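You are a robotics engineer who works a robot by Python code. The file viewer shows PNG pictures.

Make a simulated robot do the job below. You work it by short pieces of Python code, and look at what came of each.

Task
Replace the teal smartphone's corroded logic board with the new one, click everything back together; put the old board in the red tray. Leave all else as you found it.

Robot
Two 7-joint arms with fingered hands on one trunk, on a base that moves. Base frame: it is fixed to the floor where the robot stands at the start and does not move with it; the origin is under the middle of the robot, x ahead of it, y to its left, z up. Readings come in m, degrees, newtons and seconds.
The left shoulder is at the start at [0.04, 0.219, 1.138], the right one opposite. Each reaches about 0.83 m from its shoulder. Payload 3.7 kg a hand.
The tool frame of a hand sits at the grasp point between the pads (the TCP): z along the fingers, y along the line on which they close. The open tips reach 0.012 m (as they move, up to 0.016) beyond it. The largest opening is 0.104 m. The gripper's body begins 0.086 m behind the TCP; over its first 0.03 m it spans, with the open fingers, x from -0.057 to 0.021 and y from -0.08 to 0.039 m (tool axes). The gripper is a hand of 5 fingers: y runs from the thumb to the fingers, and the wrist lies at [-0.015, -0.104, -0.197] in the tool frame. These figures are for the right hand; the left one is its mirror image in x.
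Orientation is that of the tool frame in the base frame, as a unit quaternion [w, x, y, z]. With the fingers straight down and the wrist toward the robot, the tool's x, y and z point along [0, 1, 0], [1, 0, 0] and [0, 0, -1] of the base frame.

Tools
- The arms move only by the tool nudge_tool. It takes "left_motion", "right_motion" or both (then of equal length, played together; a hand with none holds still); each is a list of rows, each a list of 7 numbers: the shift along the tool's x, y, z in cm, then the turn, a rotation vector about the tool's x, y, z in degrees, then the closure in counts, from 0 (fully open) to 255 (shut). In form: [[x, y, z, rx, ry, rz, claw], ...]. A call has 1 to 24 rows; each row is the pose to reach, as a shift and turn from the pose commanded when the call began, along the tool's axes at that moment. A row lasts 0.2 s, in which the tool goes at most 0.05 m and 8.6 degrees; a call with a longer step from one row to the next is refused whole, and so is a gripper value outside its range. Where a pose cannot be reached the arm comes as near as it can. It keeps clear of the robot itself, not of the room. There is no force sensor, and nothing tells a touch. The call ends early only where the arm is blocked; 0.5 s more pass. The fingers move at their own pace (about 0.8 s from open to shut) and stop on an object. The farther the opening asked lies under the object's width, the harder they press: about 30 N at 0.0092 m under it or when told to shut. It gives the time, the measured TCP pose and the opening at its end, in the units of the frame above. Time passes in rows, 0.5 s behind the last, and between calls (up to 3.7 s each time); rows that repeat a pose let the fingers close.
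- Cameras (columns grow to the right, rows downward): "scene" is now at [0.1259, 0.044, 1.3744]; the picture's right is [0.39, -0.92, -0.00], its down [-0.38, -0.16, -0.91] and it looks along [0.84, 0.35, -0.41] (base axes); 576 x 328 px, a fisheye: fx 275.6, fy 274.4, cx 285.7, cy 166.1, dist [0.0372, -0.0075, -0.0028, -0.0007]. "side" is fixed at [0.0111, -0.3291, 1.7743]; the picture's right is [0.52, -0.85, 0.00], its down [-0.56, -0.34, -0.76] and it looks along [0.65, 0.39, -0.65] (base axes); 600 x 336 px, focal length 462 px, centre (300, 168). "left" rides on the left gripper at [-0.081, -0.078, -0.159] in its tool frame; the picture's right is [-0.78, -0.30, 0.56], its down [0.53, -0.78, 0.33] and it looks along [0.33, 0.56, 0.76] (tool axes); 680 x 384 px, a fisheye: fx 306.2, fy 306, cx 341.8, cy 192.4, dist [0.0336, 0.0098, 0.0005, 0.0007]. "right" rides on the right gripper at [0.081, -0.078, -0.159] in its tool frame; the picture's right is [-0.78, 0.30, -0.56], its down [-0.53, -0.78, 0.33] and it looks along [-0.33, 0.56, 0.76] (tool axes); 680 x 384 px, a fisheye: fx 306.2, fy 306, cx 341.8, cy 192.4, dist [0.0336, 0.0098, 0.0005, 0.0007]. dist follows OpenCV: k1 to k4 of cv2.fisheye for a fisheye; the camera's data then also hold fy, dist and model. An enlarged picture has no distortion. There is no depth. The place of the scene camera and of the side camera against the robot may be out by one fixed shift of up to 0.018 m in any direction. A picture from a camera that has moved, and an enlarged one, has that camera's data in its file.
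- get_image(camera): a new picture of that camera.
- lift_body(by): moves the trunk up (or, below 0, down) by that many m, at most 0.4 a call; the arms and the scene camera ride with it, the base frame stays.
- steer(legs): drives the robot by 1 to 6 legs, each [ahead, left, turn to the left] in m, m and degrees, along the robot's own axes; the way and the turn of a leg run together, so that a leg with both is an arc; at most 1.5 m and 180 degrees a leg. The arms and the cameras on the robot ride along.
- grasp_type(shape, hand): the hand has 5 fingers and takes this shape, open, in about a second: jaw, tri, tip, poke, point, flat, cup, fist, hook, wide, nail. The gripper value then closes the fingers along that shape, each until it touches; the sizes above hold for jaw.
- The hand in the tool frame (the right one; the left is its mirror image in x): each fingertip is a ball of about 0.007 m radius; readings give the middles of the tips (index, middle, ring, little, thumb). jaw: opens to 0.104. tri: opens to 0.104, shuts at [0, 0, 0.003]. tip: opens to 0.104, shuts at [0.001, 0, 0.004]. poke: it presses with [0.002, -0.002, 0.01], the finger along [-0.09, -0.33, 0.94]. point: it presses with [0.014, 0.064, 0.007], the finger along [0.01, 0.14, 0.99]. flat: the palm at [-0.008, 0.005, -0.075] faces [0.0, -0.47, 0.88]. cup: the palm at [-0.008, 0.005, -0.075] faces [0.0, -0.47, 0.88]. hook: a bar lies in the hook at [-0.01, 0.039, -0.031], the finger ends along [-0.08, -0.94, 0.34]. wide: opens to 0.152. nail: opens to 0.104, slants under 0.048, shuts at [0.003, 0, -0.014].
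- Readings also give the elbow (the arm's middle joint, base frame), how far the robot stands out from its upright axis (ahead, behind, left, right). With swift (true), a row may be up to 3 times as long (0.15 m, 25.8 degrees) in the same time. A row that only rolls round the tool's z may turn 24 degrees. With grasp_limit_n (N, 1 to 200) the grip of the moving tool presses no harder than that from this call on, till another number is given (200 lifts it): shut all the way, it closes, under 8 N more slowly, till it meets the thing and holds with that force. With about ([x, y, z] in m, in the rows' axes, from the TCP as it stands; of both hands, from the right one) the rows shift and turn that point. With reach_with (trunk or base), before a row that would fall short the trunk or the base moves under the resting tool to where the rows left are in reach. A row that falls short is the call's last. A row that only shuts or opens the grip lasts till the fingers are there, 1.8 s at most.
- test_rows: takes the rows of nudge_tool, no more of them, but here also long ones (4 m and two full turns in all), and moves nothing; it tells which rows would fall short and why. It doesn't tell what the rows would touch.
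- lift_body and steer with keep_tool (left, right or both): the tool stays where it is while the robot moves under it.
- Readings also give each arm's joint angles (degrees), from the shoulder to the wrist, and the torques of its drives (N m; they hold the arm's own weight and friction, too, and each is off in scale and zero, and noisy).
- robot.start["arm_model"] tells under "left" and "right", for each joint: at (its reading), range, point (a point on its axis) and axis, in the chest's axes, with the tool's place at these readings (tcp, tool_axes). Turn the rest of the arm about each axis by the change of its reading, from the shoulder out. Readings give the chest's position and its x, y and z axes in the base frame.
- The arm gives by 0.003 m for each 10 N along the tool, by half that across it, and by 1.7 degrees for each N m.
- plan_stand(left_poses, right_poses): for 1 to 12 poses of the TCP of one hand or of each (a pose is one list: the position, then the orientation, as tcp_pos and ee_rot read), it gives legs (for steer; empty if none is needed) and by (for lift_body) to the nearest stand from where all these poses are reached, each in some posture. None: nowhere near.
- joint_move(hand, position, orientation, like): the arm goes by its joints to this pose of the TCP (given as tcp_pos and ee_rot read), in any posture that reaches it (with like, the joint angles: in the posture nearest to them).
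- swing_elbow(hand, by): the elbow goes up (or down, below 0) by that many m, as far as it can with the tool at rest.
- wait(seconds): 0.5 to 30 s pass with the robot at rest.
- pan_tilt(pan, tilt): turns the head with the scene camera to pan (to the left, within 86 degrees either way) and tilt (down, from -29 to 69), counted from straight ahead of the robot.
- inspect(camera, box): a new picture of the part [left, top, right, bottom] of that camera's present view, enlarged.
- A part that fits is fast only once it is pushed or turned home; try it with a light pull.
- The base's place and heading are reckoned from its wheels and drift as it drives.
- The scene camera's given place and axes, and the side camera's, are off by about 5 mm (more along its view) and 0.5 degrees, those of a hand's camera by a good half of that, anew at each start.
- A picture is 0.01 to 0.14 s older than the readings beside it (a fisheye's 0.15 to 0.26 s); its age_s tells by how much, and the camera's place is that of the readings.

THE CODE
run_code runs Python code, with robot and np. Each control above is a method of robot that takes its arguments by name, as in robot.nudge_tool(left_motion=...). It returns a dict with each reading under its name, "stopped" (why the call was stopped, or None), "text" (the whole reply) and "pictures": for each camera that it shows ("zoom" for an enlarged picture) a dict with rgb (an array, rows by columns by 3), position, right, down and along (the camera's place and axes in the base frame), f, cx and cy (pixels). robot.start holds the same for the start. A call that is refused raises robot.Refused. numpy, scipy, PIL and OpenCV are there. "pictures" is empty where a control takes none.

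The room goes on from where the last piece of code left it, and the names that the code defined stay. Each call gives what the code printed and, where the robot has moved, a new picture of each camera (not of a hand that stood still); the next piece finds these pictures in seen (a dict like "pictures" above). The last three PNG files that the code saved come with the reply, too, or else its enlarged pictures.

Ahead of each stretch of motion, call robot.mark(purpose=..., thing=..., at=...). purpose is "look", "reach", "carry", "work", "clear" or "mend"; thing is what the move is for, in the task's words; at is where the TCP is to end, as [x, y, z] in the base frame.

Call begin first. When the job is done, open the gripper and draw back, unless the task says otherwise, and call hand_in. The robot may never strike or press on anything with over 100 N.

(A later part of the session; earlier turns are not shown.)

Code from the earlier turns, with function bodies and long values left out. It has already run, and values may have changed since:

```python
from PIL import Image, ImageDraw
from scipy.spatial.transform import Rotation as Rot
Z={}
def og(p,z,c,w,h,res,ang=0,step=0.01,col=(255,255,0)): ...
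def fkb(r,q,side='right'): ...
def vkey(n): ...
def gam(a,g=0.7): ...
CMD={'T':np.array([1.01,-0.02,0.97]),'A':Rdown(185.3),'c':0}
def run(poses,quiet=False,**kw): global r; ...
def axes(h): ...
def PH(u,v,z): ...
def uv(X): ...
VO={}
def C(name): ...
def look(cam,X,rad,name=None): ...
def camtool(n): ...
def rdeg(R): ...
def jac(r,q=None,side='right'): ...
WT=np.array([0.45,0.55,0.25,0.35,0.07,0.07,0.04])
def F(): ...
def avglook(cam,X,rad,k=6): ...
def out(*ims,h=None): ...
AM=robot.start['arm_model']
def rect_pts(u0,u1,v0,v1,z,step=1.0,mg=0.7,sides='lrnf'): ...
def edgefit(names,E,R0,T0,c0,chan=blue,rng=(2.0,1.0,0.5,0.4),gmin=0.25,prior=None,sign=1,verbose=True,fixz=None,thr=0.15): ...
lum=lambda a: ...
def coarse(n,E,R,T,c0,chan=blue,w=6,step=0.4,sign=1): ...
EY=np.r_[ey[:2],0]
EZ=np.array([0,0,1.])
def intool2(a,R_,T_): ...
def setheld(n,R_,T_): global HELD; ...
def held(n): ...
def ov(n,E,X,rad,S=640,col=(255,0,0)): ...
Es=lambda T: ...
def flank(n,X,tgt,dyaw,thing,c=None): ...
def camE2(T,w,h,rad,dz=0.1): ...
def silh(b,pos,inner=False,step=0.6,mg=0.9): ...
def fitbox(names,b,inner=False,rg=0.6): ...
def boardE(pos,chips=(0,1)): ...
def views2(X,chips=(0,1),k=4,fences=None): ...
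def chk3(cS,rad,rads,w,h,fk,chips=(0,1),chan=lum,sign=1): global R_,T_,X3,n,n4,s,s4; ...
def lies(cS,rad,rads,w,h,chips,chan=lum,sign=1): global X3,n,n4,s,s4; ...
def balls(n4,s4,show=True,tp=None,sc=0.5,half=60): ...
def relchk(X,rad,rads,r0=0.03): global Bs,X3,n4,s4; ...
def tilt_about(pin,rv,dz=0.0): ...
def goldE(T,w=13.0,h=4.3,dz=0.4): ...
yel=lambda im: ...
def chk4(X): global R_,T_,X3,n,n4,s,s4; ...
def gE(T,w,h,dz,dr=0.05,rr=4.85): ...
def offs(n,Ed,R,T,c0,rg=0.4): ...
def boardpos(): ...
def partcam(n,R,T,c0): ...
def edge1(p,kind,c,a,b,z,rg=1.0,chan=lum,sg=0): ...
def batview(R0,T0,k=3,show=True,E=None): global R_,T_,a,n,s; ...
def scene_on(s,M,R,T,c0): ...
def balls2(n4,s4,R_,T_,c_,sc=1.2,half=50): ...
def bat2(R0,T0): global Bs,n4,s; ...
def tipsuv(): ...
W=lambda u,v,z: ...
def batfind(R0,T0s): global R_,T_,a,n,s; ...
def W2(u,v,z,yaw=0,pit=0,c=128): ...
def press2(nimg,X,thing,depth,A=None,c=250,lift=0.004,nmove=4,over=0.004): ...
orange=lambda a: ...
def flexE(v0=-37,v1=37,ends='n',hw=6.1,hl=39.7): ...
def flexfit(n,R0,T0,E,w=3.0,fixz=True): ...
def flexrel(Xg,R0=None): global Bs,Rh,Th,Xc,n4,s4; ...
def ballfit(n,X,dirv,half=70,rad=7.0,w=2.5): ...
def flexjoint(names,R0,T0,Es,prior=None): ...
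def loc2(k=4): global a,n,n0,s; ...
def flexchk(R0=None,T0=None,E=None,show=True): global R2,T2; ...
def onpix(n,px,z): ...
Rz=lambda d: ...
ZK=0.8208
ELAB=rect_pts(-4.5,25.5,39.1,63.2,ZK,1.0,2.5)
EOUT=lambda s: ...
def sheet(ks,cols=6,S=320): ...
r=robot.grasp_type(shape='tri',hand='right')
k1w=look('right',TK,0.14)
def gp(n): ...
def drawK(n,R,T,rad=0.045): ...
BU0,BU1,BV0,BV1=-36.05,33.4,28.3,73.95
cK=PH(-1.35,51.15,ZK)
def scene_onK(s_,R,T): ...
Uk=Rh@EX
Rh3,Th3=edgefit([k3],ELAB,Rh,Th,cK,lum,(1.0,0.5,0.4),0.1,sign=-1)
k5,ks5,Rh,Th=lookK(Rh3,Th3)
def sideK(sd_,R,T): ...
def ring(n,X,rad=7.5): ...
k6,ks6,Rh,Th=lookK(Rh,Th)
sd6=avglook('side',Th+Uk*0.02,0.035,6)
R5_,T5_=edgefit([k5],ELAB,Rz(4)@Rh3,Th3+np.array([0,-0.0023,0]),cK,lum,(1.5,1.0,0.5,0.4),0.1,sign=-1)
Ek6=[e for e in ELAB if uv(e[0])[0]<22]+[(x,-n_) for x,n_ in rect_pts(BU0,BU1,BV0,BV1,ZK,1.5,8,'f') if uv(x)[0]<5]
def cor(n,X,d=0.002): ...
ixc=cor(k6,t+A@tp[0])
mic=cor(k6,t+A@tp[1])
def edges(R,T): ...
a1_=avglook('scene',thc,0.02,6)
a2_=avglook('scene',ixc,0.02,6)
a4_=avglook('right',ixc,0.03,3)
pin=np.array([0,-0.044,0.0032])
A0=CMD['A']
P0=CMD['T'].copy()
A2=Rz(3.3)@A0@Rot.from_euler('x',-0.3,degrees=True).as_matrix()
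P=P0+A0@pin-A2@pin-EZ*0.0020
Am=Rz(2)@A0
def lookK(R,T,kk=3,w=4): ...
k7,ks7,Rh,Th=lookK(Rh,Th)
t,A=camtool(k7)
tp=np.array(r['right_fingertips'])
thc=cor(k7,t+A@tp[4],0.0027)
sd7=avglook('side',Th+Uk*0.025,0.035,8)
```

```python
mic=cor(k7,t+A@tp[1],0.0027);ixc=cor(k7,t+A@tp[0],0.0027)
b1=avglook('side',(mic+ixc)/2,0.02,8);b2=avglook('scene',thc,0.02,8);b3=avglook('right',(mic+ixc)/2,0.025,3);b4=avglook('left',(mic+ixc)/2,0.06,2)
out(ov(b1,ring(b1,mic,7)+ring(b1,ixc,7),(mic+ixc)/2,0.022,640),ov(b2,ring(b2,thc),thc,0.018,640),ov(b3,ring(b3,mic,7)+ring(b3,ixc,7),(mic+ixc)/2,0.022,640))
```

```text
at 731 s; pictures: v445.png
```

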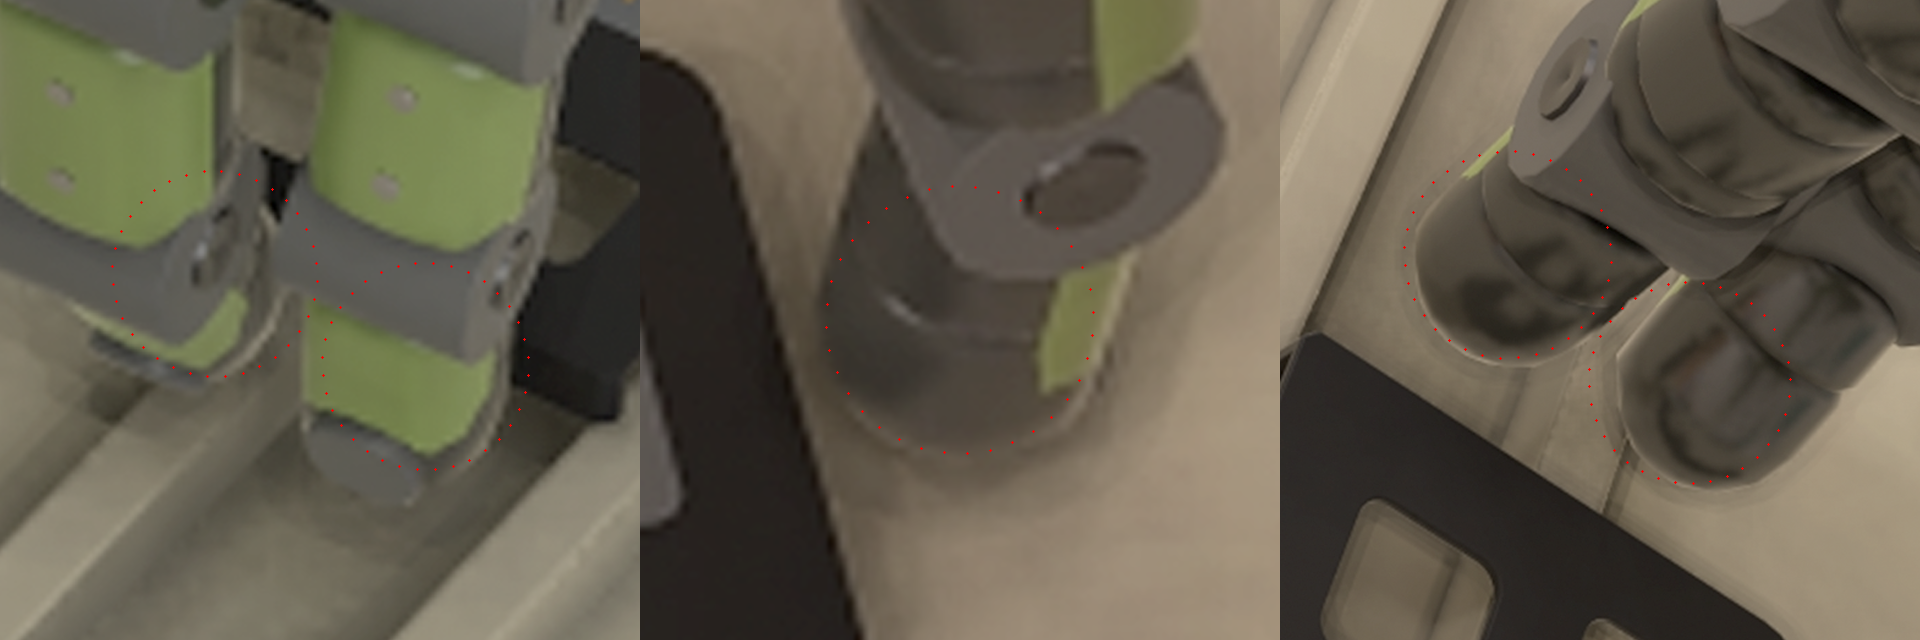

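```python
def jac6(r_):
    J=jac(r_,None,'right');return J
J=jac(r,None,'right');print(np.round(J,3))
import copy
def axes_now(r_):
    M=robot.start['arm_model']['right'];return M
print(AM if not isinstance(AM,dict) else {k:str(v)[:600] for k,v in AM.items() if k=='right' or k not in('left',)})
```

```text
[[-0.036  0.515 -0.127 -0.246 -0.119 -0.116 -0.012]
 [ 0.312  0.151  0.235 -0.311 -0.122  0.178 -0.035]
 [ 0.448 -0.033  0.384  0.101  0.086  0.067  0.01 ]]
{'right': "{'at': [74.62, 37.74, -62.31, 115.28, -129.42, 97.79, -115.46], 'range': [[-66.0, 170.0], [-23.0, 147.0], [-147.0, 147.0], [2.0, 144.0], [-164.0, 164.0], [-115.0, 115.0], [-172.0, 172.0]], 'point': [[0.038, -0.1512, 0.0006], [0.038, -0.2197, 0.0005], [0.1105, -0.278, -0.0193], [0.2928, -0.3999, -0.0595], [0.3363, -0.3212, -0.0264], [0.3876, -0.1431, 0.0464], [0.4208, -0.1431, 0.0025]], 'axis': [[0.0, -1.0, -0.0005], [-0.2635, 0.0005, -0.9647], [0.7628, -0.612, -0.2087], [-0.0411, -0.3679, 0.9289], [0.2578, 0.8944, 0.3656], [-0.7196, 0.4302, -0.545], [0.6039, 0.0003, -0.7971]], 'slides': [False"}
at 731 s; pictures: none, as the robot has not moved
```

```python
def jacp(r_,pt,q=None):
    q=np.array(r_['right_joint angles'] if q is None else q,float);f=lambda q:(lambda o:o[0]+o[1]@np.array(pt))(fkb(r_,q,'right'))
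    return np.stack([(f(q+0.1*np.eye(7)[i])-f(q))/np.radians(0.1) for i in range(7)],1)
print(np.round(fkb(r,r['right_joint angles'],'right')[1],2))
t3=np.array([11.58,3.06,7.22,2.39,0.29,0.61,-0.06]);t2=np.array([12.33,3.09,7.3,2.18,0.32,0.49,0.01]);t1=np.array([11.6,2.55,7.58,1.61,0.36,0.49,-0.06]);base=(t1+t2+t3)/3
for nm,tau in (('k4',[10.64,2.3,5.33,1.52,-0.02,0.12,-0.01]),('k5',[11.16,1.49,6.11,1.5,0.1,0.57,-0.04]),('k6',[10.06,2.53,6.18,1.93,0.24,0.48,-0.1]),('k7',r['right_joint torques'])):
    d=np.array(tau)-base
    for pn,pt in (('thumb',[0,-0.046,0.011]),('middle',[-0.008,0.046,0.011])):
        J=jacp(r,pt);Fv=np.linalg.lstsq(J.T/WT[:,None],d/WT,rcond=None)[0];print(nm,pn,np.round(Fv,1),np.round(d-J.T@Fv,2),round(float(np.linalg.norm((d-J.T@Fv)/WT)),2))
print(WT)
```

```text
[[-0.03 -0.99 -0.1 ]
 [-1.    0.03  0.01]
 [-0.    0.1  -1.  ]]
k4 thumb [ 1.  -0.6 -4.2] [ 0.92 -1.13 -0.27 -0.09 -0.05 -0.01  0.03] 3.29
k4 middle [-0.6 -0.2 -4.2] [ 0.8  -0.45 -0.28 -0.3   0.01 -0.01  0.04] 2.63
k5 thumb [-0.8  0.4 -3.6] [ 0.75 -1.08 -0.21 -0.34 -0.06  0.01  0.06] 3.29
k5 middle [-2.2  0.8 -3.7] [ 0.67 -0.62 -0.19 -0.4   0.01 -0.02  0.01] 2.34
k6 thumb [-0.9  0.  -3.9] [-0.1   0.05  0.04 -0.01  0.03 -0.02 -0.03] 1.04
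k6 middle [-2.1  0.2 -3.4] [-0.33  0.53 -0.05 -0.22  0.05  0.02 -0.06] 2.15
k7 thumb [ 0.7 -0.7 -5.9] [ 0.92 -0.96 -0.3  -0.24 -0.02 -0.01  0.01] 3.06
k7 middle [-1.3 -0.2 -5.6] [ 0.68 -0.09 -0.37 -0.54  0.06  0.01  0.02] 2.75
[0.45 0.55 0.25 0.35 0.07 0.07 0.04]
at 731 s; pictures: none, as the robot has not moved
```

```python
zr=(Th+Rh@(PH(-35.5,50,ZK-0.0044)-cK))[2];print('rail top (hand frame)',zr,'ball heights above rail top',(ixc[2]-zr)*1000,(mic[2]-zr)*1000,' thumb above right skirt bottom',(thc[2]-(Th+Rh@(PH(33,50,ZK-0.0044)-cK))[2])*1000)
def mark_ortho(n,z,c,w,h,res,ang,pts,rad=7):
    im=Image.fromarray(og(gp(n),z,c,w,h,res,ang,0.005));d=ImageDraw.Draw(im);W_,H_=im.size;e1,e2=axes(ang)
    for X in pts:
        x=W_/2+(X-c)[:2]@e1[:2]/res;y=H_/2-(X-c)[:2]@e2[:2]/res;k=rad/1000/res;d.ellipse([x-k,y-k,x+k,y+k],outline=(255,0,0));d.ellipse([x-2,y-2,x+2,y+2],fill=(255,0,0))
    return np.array(im)
cc=(ixc+mic)/2+np.array([0.005,-0.005,0])
kw=avglook('right',cc,0.06,3)
out(mark_ortho(kw,zr,cc,0.09,0.07,0.0001,85.3,[ixc,mic]),mark_ortho(ks7,zr,cc,0.09,0.07,0.0001,85.3,[ixc,mic]))
k1c=C(k1w);out(mark_ortho(k1w,zr+0.0011,cc+[0.03,0,0],0.26,0.16,0.00018,85.3,[]))
```

```text
rail top (hand frame) 0.8138873640487981 ball heights above rail top 8.812952979335265 8.414529488380618  thumb above right skirt bottom 8.759484992202138
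at 731 s; pictures: v446.png, v447.png
```

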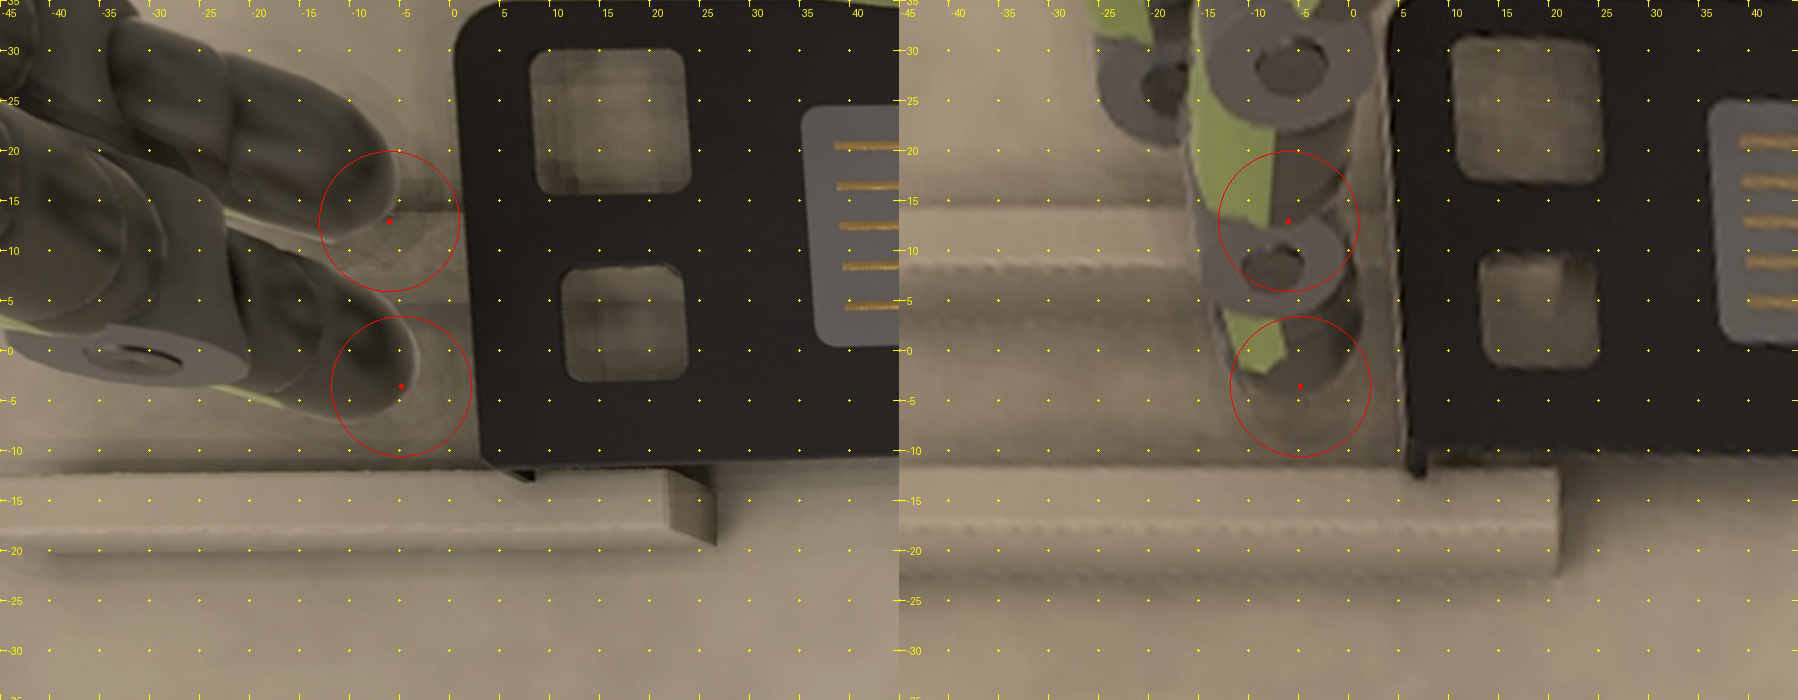

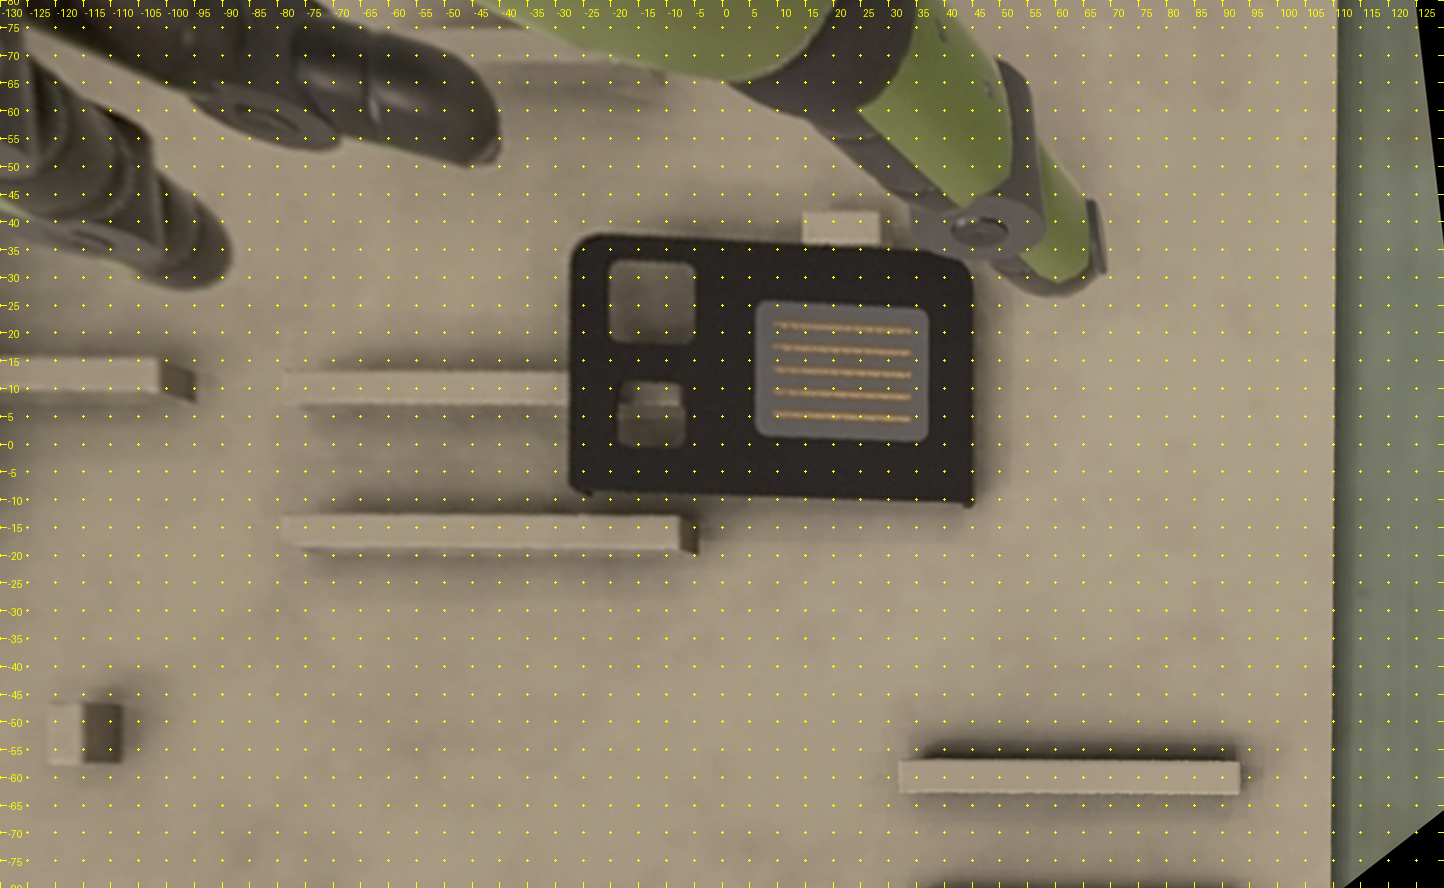

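```python
Vk=np.r_[axes(85.3)[1][:2],0]
P0=CMD['T'].copy();A0=CMD['A'];A2=A0@Rot.from_euler('x',-0.3,degrees=True).as_matrix()
print('cmd-t now',(P0-t)*1000)
P=P0+Vk*0.0065+EZ*0.0020+np.array([-0.0005,0,0])
robot.mark(purpose='mend',thing='bracket',at=[float(x) for x in P])
run([(P0+EZ*0.0048,A0,68),(P0+EZ*0.0052+Vk*0.0035,A2,68),(P+EZ*0.003,A2,68),(P+EZ*0.001,A2,68),(P,A2,68)]);F()
k8,ks8,Rh,Th=lookK(Rh,Th);scene_onK(ks8,Rh,Th)
def heights(k,R,T):
    t,A=camtool(k);tp=np.array(r['right_fingertips']);ix,mi,th=[cor(k,t+A@tp[i],0.0027) for i in(0,1,4)]
    zr=(T+R@(PH(-35.5,50,ZK-0.0044)-cK))[2];zm=(T+R@(PH(33,50,ZK-0.0044)-cK))[2]
    print('over rail',round((ix[2]-zr)*1000,1),round((mi[2]-zr)*1000,1),'thumb over mat',round((th[2]-zm)*1000,1),'true in part',*[np.round(uv(cK+R.T@(x-T))-[0,0,ZK*1000],1) for x in(ix,mi,th)]);return ix,mi,th,zr
ixc,mic,thc,zr=heights(k8,Rh,Th)
cc=(ixc+mic)/2+np.array([0.005,0,0])
out(mark_ortho(k8,zr,cc,0.06,0.06,0.0001,85.3,[ixc,mic]),mark_ortho(ks8,zr,cc,0.06,0.06,0.0001,85.3,[ixc,mic]))
```

```text
cmd-t now [ 3.034  -0.2038 -3.0626]
t 732.2 stop None tcp [0.8569 0.0816 0.8214] err mm [-1.1 -0.2  2. ] deg [ 0.05 -0.14 -0.17] w 0.0773 
  tips [0.0089, 0.0447, 0.0037] [-0.0078, 0.0447, 0.0042] [-0.0002, -0.0461, 0.003] 
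  q [69.6, 45.1, -83.4, 87.2, 109.7, -50.8, -53.8] tau [11.46, 2.37, 5.87, 1.72, 0.09, 0.33, -0.02] chest [0.7892, -0.4238, 1.1376]
  F [-1.8  1.9 -2.9]
edgefit 92 pts, inl 92 centre [-206.1   19.3  815.5] moved [-204.8  -31.9   -5.3] rot [-0.   6.1 -4.7] res 0.005
centre in tool [ 2.72 -2.14  6.04] u axis [-0.005 -1.     0.005] v axis [-1.     0.005  0.004]
tips in part frame (index, middle, thumb) [-48.2  45.2   2.1] [-48.1  61.9   1.6] [42.6 53.8  3.3] t [0.8569 0.0815 0.8217]
edgefit 92 pts, inl 92 centre [-207.7   16.8  818.5] moved [-206.4  -34.4   -2.3] rot [-0.   6.1 -4.7] res 0.041
scene shift [-1.22 -0.14 -0.22]
over rail 9.7 9.1 thumb over mat 8.9 true in part [-46.7  44.3   4.1] [-46.6  60.8   3.6] [43.1 52.6  5.7]
at 732 s; pictures: scene, right, side, v448.png
```

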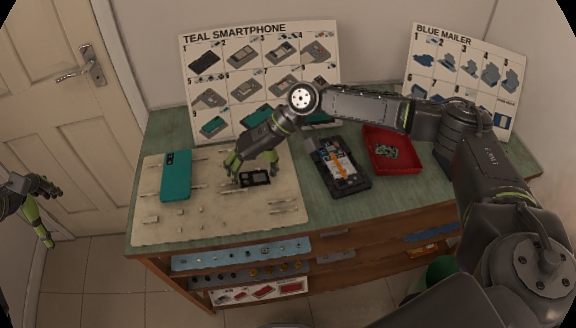

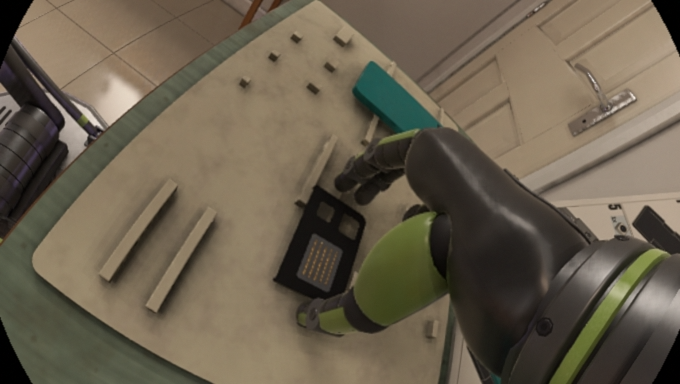

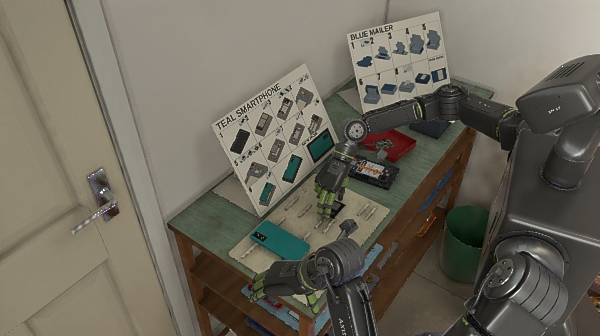

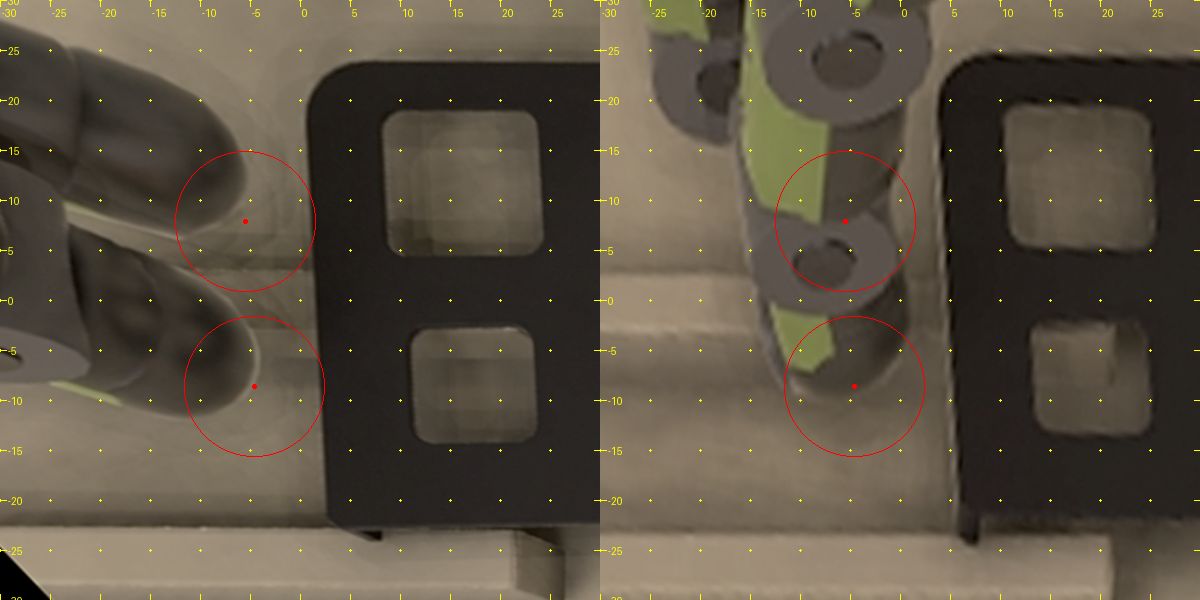

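```python
Pt,A2=tilt_about([0,-46,3],[1.7,0,0]);P=Pt+EZ*0.0014
robot.mark(purpose='reach',thing='bracket',at=[float(x) for x in P])
run([(P,A2,68),(P,A2,82),(P,A2,96),(P,A2,110),(P,A2,110),(P,A2,110)],grasp_limit_n=2);F()
k9,ks9,Rh,Th=lookK(Rh,Th);scene_onK(ks9,Rh,Th)
ixc,mic,thc,zr=heights(k9,Rh,Th)
sd9=avglook('side',Th+Uk*0.025,0.035,8);sideK(sd9,Rh,Th);a1_=avglook('scene',thc,0.02,6)
out(ov(sd9,ring(sd9,thc)+edges(Rh,Th),thc,0.018,640),ov(a1_,ring(a1_,thc)+edges(Rh,Th),thc,0.018,640),drawK(k9,Rh,Th,0.055),h=640)
```

```text
t 734.0 stop None tcp [0.856  0.0815 0.8199] err mm [-1.8 -0.3  0.4] deg [-0.16  0.02 -0.08] w 0.0638 
  tips [0.0089, 0.0395, 0.0038] [-0.009, 0.0405, 0.0037] [0.0003, -0.041, 0.0026] 
  q [70.4, 44.3, -84.2, 87.0, 108.3, -51.5, -52.2] tau [12.11, 3.03, 6.84, 2.0, 0.3, 0.39, 0.03] chest [0.7894, -0.4235, 1.1376]
  F [-1.2  1.5 -0.1]
edgefit 92 pts, inl 92 centre [-207.1   19.6  814.1] moved [-205.8  -31.6   -6.7] rot [ 0.2  6.1 -5. ] res 0.004
centre in tool [ 3.43 -1.65  4.47] u axis [-0.    -0.999  0.034] v axis [-1.     0.     0.001]
tips in part frame (index, middle, thumb) [-42.5  45.7  -0.7] [-43.5  63.6  -0.7] [37.9 54.3  3.2] t [0.8561 0.0824 0.8186]
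edgefit 92 pts, inl 92 centre [-208.2   17.2  818. ] moved [-206.9  -34.    -2.8] rot [ 0.2  6.1 -5. ] res 0.038
scene shift [-0.65  0.4   0.25]
over rail 6.3 6.4 thumb over mat 9.4 true in part [-41.1  44.8   1.4] [-42.1  62.5   1.4] [38.4 53.1  5.6]
edgefit 31 pts, inl 31 centre [-206.7   20.3  814.1] moved [-205.4  -30.9   -6.7] rot [ 0.2  6.1 -4.8] res 0.015
at 734 s; pictures: scene, right, side, v449.png
```

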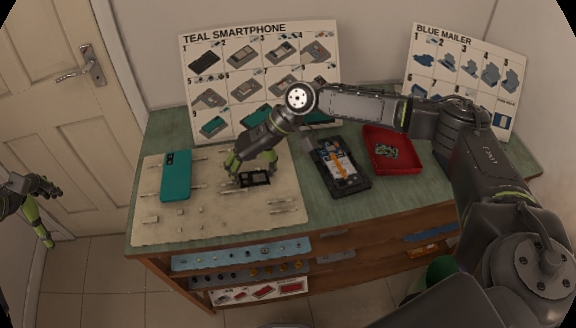

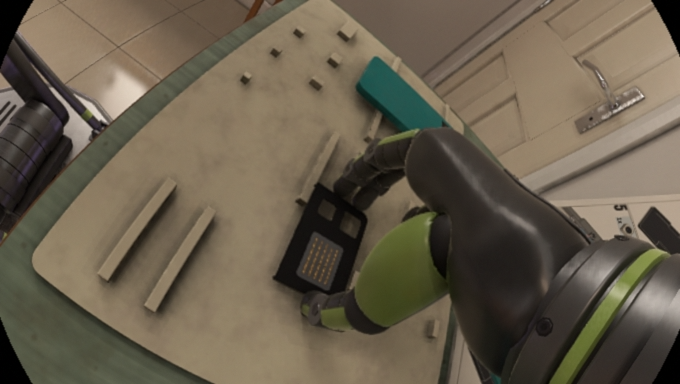

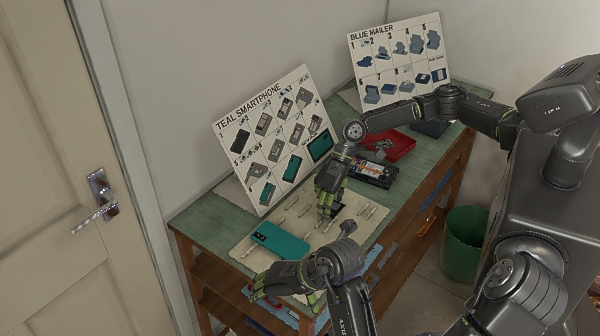

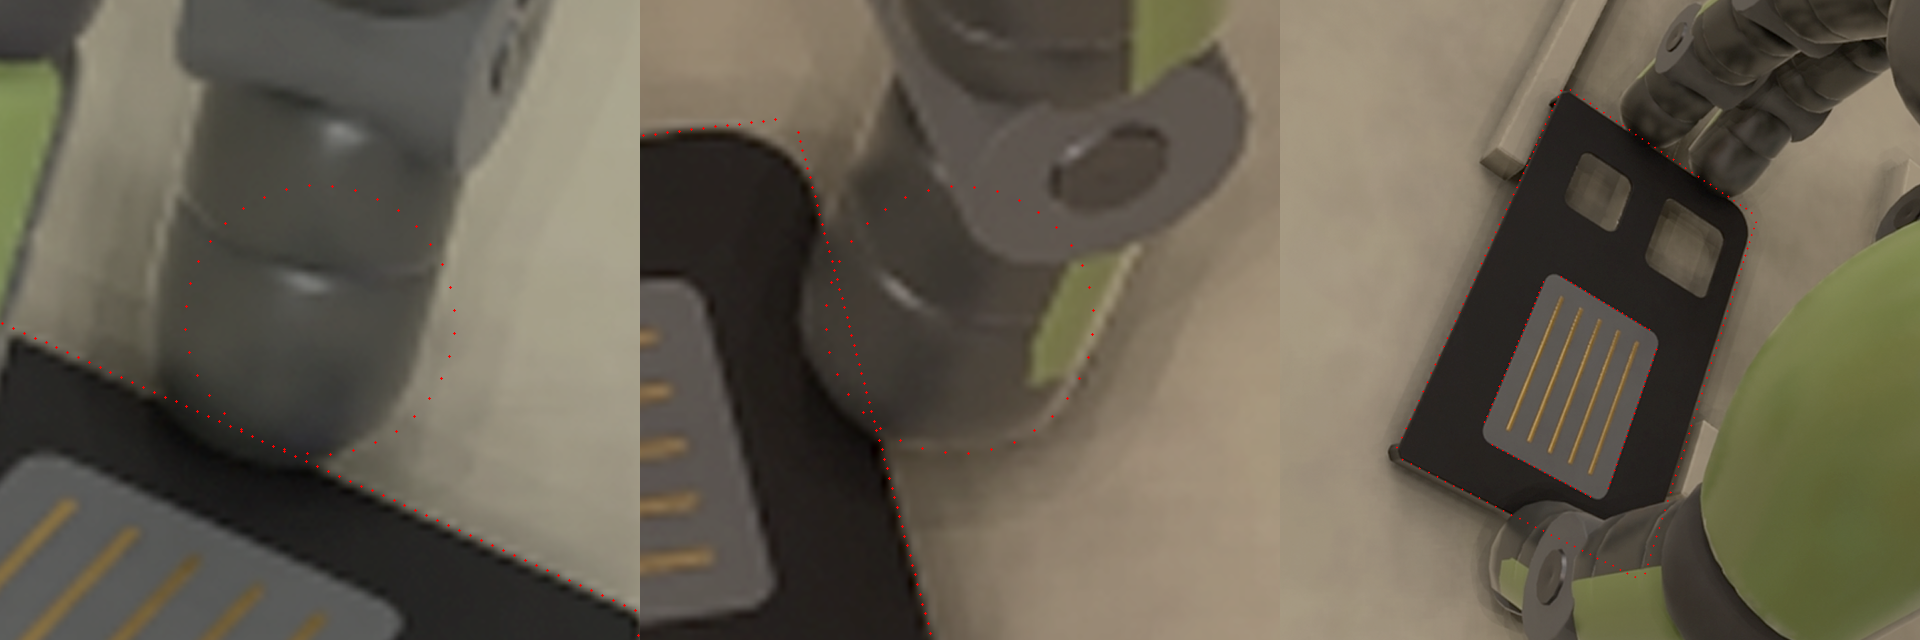

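```python
Ur=np.r_[axes(85.3)[0][:2],0];print(Ur,Vk)
PD0=CMD['T'].copy();AD0=CMD['A'].copy();pinT=np.array([0,-0.041,0.003])
def drag(s_,dv,fl,tl,c=110):
    A2=AD0@Rot.from_euler('x',-(fl-tl)/81).as_matrix()
    return (PD0+AD0@pinT-A2@pinT+(-Ur*s_+Vk*dv+EZ*tl)/1000,A2,c)
ps=[drag(0.3,0,1.6,-0.5),drag(1,-1,3.0,-0.6),drag(4,-4.5,3.1,-0.6),drag(9,-8.5,3.1,-0.6),drag(15,-11.3,3.1,-0.6),drag(20,-12,3.1,-0.6),drag(22,-12,3.1,-0.6)]
robot.mark(purpose='mend',thing='bracket',at=[float(x) for x in ps[-1][0]])
T9=Th.copy();R9=Rh.copy();setheld(k9,Rh,Th)
run(ps);F()
k_=look('right',Th,0.05);Rg_,Tg_=held(k_)
k10,ks10,Rh,Th=lookK(Rg_,Tg_,w=6);scene_onK(ks10,Rh,Th);print('moved',(Th-T9)@Ur*1000,(Th-T9)@Vk*1000)
ixc,mic,thc,zr=heights(k10,Rh,Th)
out(drawK(k10,Rh,Th,0.06),ov(ks10,[],Th,0.06,900))
```

```text
[ 0.9966 -0.0819  0.    ] [0.0819 0.9966 0.    ]
t 735.9 stop None tcp [0.8348 0.072  0.8235] err mm [-0.4  0.4  2.8] deg [ 0.05 -0.09 -0.01] w 0.0592 
  tips [0.0082, 0.037, 0.0036] [-0.0086, 0.0362, 0.0051] [-0.001, -0.0394, 0.0025] 
  q [69.2, 43.8, -83.5, 89.5, 107.6, -48.8, -50.2] tau [10.68, 1.28, 5.57, 2.33, 0.2, 0.41, 0.01] chest [0.7895, -0.4239, 1.1376]
  F [-4.1  1.7 -4.4]
edgefit 75 pts, inl 73 centre [-225.3   17.9  814.9] moved [-224.   -33.3   -5.9] rot [  1.    6.7 -12.7] res 0.007
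centre in tool [-4.2  -5.67  7.59] u axis [ 0.133 -0.991  0.001] v axis [-0.991 -0.133 -0.02 ]
tips in part frame (index, middle, thumb) [-42.   33.3   4.3] [-43.4  50.    2.5] [32.5 52.6  5.1] t [0.8344 0.0721 0.8231]
edgefit 81 pts, inl 80 centre [-226.4   16.   817.4] moved [-225.1  -35.2   -3.4] rot [  1.    6.7 -12.3] res 0.035
scene shift [-0.85  0.08  0.01]
moved -17.833998862660593 -4.240613061195377
over rail 11.2 9.6 thumb over mat 11.8 true in part [-40.4  32.6   6.4] [-41.9  49.1   4.5] [33.2 51.5  7.5]
at 737 s; pictures: scene, right, side, v450.png
```

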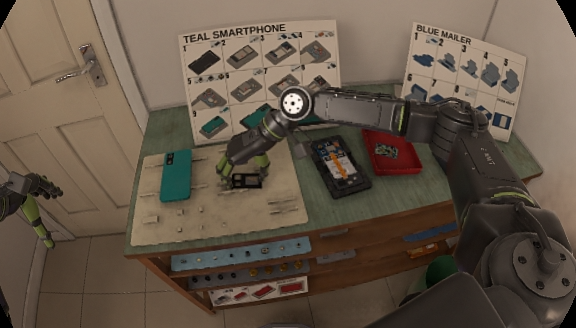

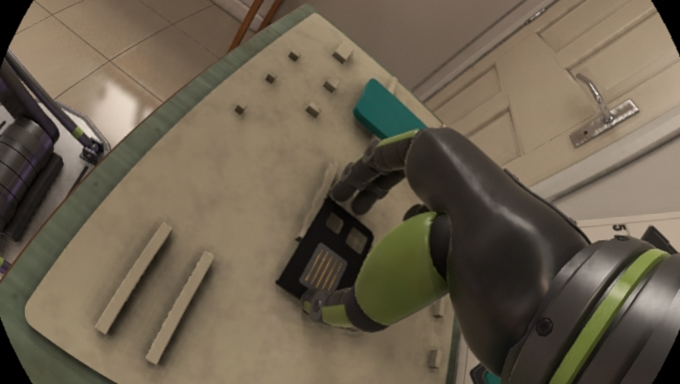

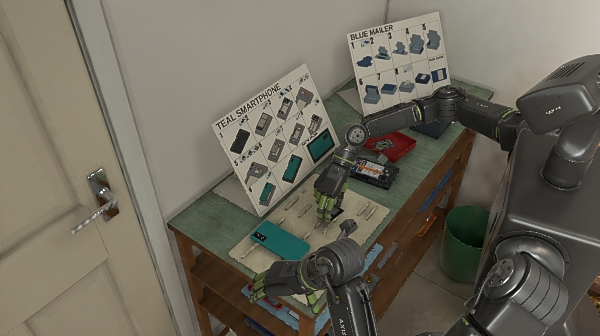

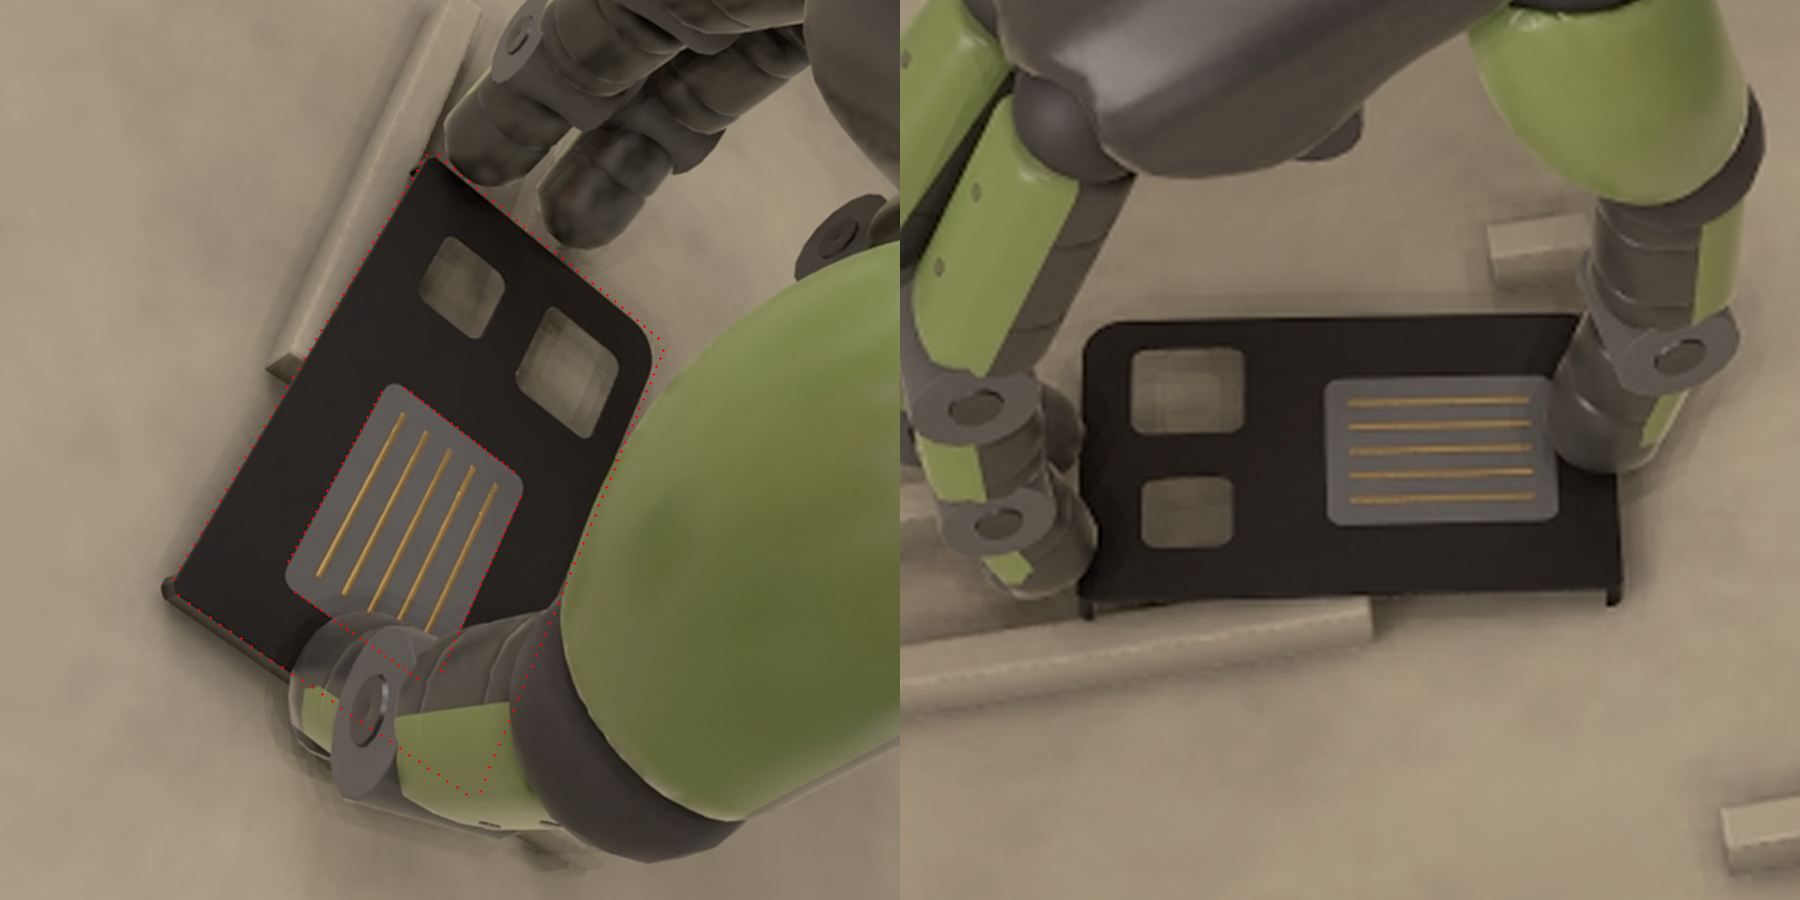

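```python
Rh,Th=edgefit([k10],[e for e in ELAB if uv(e[0])[0]<19]+[(x,-n_) for x,n_ in rect_pts(BU0,BU1,BV0,BV1,ZK,1.5,8,'f') if uv(x)[0]<5]+[(x,-n_) for x,n_ in rect_pts(BU0,BU1,BV0,BV1,ZK,1.0,2,'r') if uv(x)[1]<41],Rh,Th,cK,lum,(0.6,0.4),0.1,sign=-1)
scene_onK(ks10,Rh,Th);ixc,mic,thc,zr_=heights(k10,Rh,Th)
zr=(Th+Rh@(PH(33,50,ZK-0.0044)-cK))[2]+0.0073;print(zr,zr_)
cc=Th.copy()-Ur*0.01
kw=avglook('right',cc,0.075,3);sw_=avglook('scene',cc,0.075,5)
def mark2(n,z,c,w,h,res,pts,E):
    im=Image.fromarray(mark_ortho(n,z,c,w,h,res,85.3,pts));d=ImageDraw.Draw(im);W_,H_=im.size
    for e in E:
        x=W_/2+(e[0]-c)@Ur/res;y=H_/2-(e[0]-c)@Vk/res;d.point([(x,y),(x+1,y),(x,y+1)],fill=(0,255,0))
    return np.array(im)
out(mark2(kw,zr,cc,0.13,0.08,0.00014,[ixc,mic,thc],edges(Rh,Th)),mark2(sw_,zr,cc,0.13,0.08,0.00014,[ixc,mic,thc],edges(Rh,Th)))
```

```text
edgefit 95 pts, inl 87 centre [-225.2   17.7  815.2] moved [-223.9  -33.5   -5.6] rot [  0.6   6.7 -12.6] res 0.011
edgefit 81 pts, inl 80 centre [-225.7   15.4  818.1] moved [-224.4  -35.8   -2.7] rot [  0.6   6.7 -12.4] res 0.038
scene shift [-0.2  -0.05 -0.05]
over rail 10.9 9.3 thumb over mat 11.4 true in part [-40.6  32.8   6. ] [-42.   49.4   4.2] [33.1 51.6  7.1]
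0.8141818202816207 0.814837991142742
at 737 s; pictures: v451.png
```

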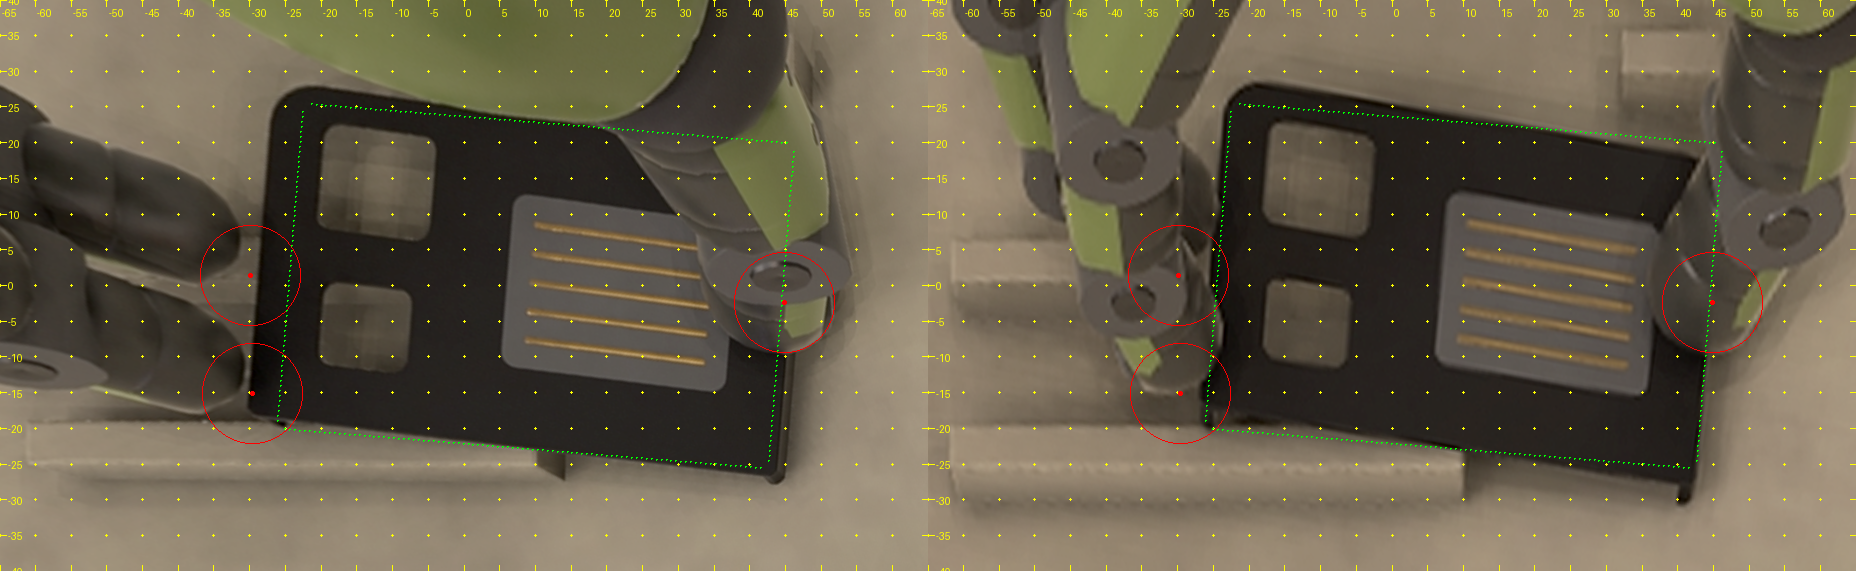

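```python
P0=CMD['T'].copy();A0=CMD['A'].copy()
A2=Rz(-4.3)@AD0@Rot.from_euler('x',-1.3,degrees=True).as_matrix()
pin=np.array([0,-0.046,0.003])
Xth=P0+A0@pin+Ur*0.0015+Vk*0.0035;Xth[2]=(PD0+AD0@pin)[2]+0.0008
P1=Xth-A2@pin;print((P1-P0)*1000,rdeg(A2@A0.T))
Am=Rz(-2.3)@A0
ps=[(P0+EZ*0.0042,A0,104),(P0+(P1-P0)*[0.5,0.5,0]+EZ*0.0046,Am,68),(P0+(P1-P0)*[1,1,0]+EZ*0.003,A2,68),(P1+EZ*0.0005,A2,68),(P1-Ur*0.002,A2,68),(P1-Ur*0.007,A2,68),(P1-Ur*0.012,A2,68),(P1-Ur*0.017+EZ*0.0003,A2,68),(P1-Ur*0.020+EZ*0.0006,A2,68),(P1-Ur*0.019+EZ*0.0006,A2,68),(P1-Ur*0.0165+EZ*0.0006,A2,68)]
robot.mark(purpose='mend',thing='bracket',at=[float(x) for x in ps[-1][0]])
T10=Th.copy();R10_=Rh.copy();cc10=cc.copy();zr10=zr
run(ps);F()
k11,ks11,Rh,Th=lookK(Rh@Rot.from_rotvec(-EY*np.radians(2.5)).as_matrix(),T10-Ur*0.016+EZ*0.001,w=8);scene_onK(ks11,Rh,Th);print('moved',(Th-T10)@Ur*1000,(Th-T10)@Vk*1000)
ixc,mic,thc,zr_=heights(k11,Rh,Th)
out(drawK(k11,Rh,Th,0.06),ov(ks11,[],Th,0.06,900))
```

```text
[1.8224 6.7766 0.5835] [-0.2 -1.3 -4.3]
t 739.2 stop None tcp [0.8194 0.0802 0.8215] err mm [-1.2  0.4 -0.4] deg [-0.29  0.11  0.17] w 0.076 
  tips [0.0077, 0.0452, 0.0039] [-0.0093, 0.045, 0.0045] [0.0004, -0.0465, 0.0028] 
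  q [71.2, 41.4, -86.1, 89.0, 103.9, -46.0, -42.4] tau [12.12, 2.13, 7.58, 2.29, 0.35, 0.51, -0.06] chest [0.7897, -0.4232, 1.1377]
  F [-1.9  1.8  0.5]
edgefit 92 pts, inl 92 centre [-238.9   17.2  817.3] moved [-237.6  -34.    -3.5] rot [ 0.4  8.2 -8.1] res 0.007
centre in tool [ 4.64 -6.41  3.96] u axis [-0.017 -0.999  0.046] v axis [-1.     0.017  0.   ]
tips in part frame (index, middle, thumb) [-53.   49.   -2.3] [-52.4  66.   -2.9] [38.7 54.7  3. ] t [0.8202 0.08   0.8218]
edgefit 80 pts, inl 62 centre [-243.6   12.4  823. ] moved [-242.3  -38.8    2.2] rot [ 0.2  8.2 -5.1] res 0.058
scene shift [-4.26 -0.01 -0.11]
moved -13.518933549713527 -2.3613928347620092
over rail 6.4 5.7 thumb over mat 8.8 true in part [-51.5  48.1  -0.2] [-51.   64.9  -0.9] [39.1 53.5  5.4]
at 739 s; pictures: scene, right, side, v452.png
```

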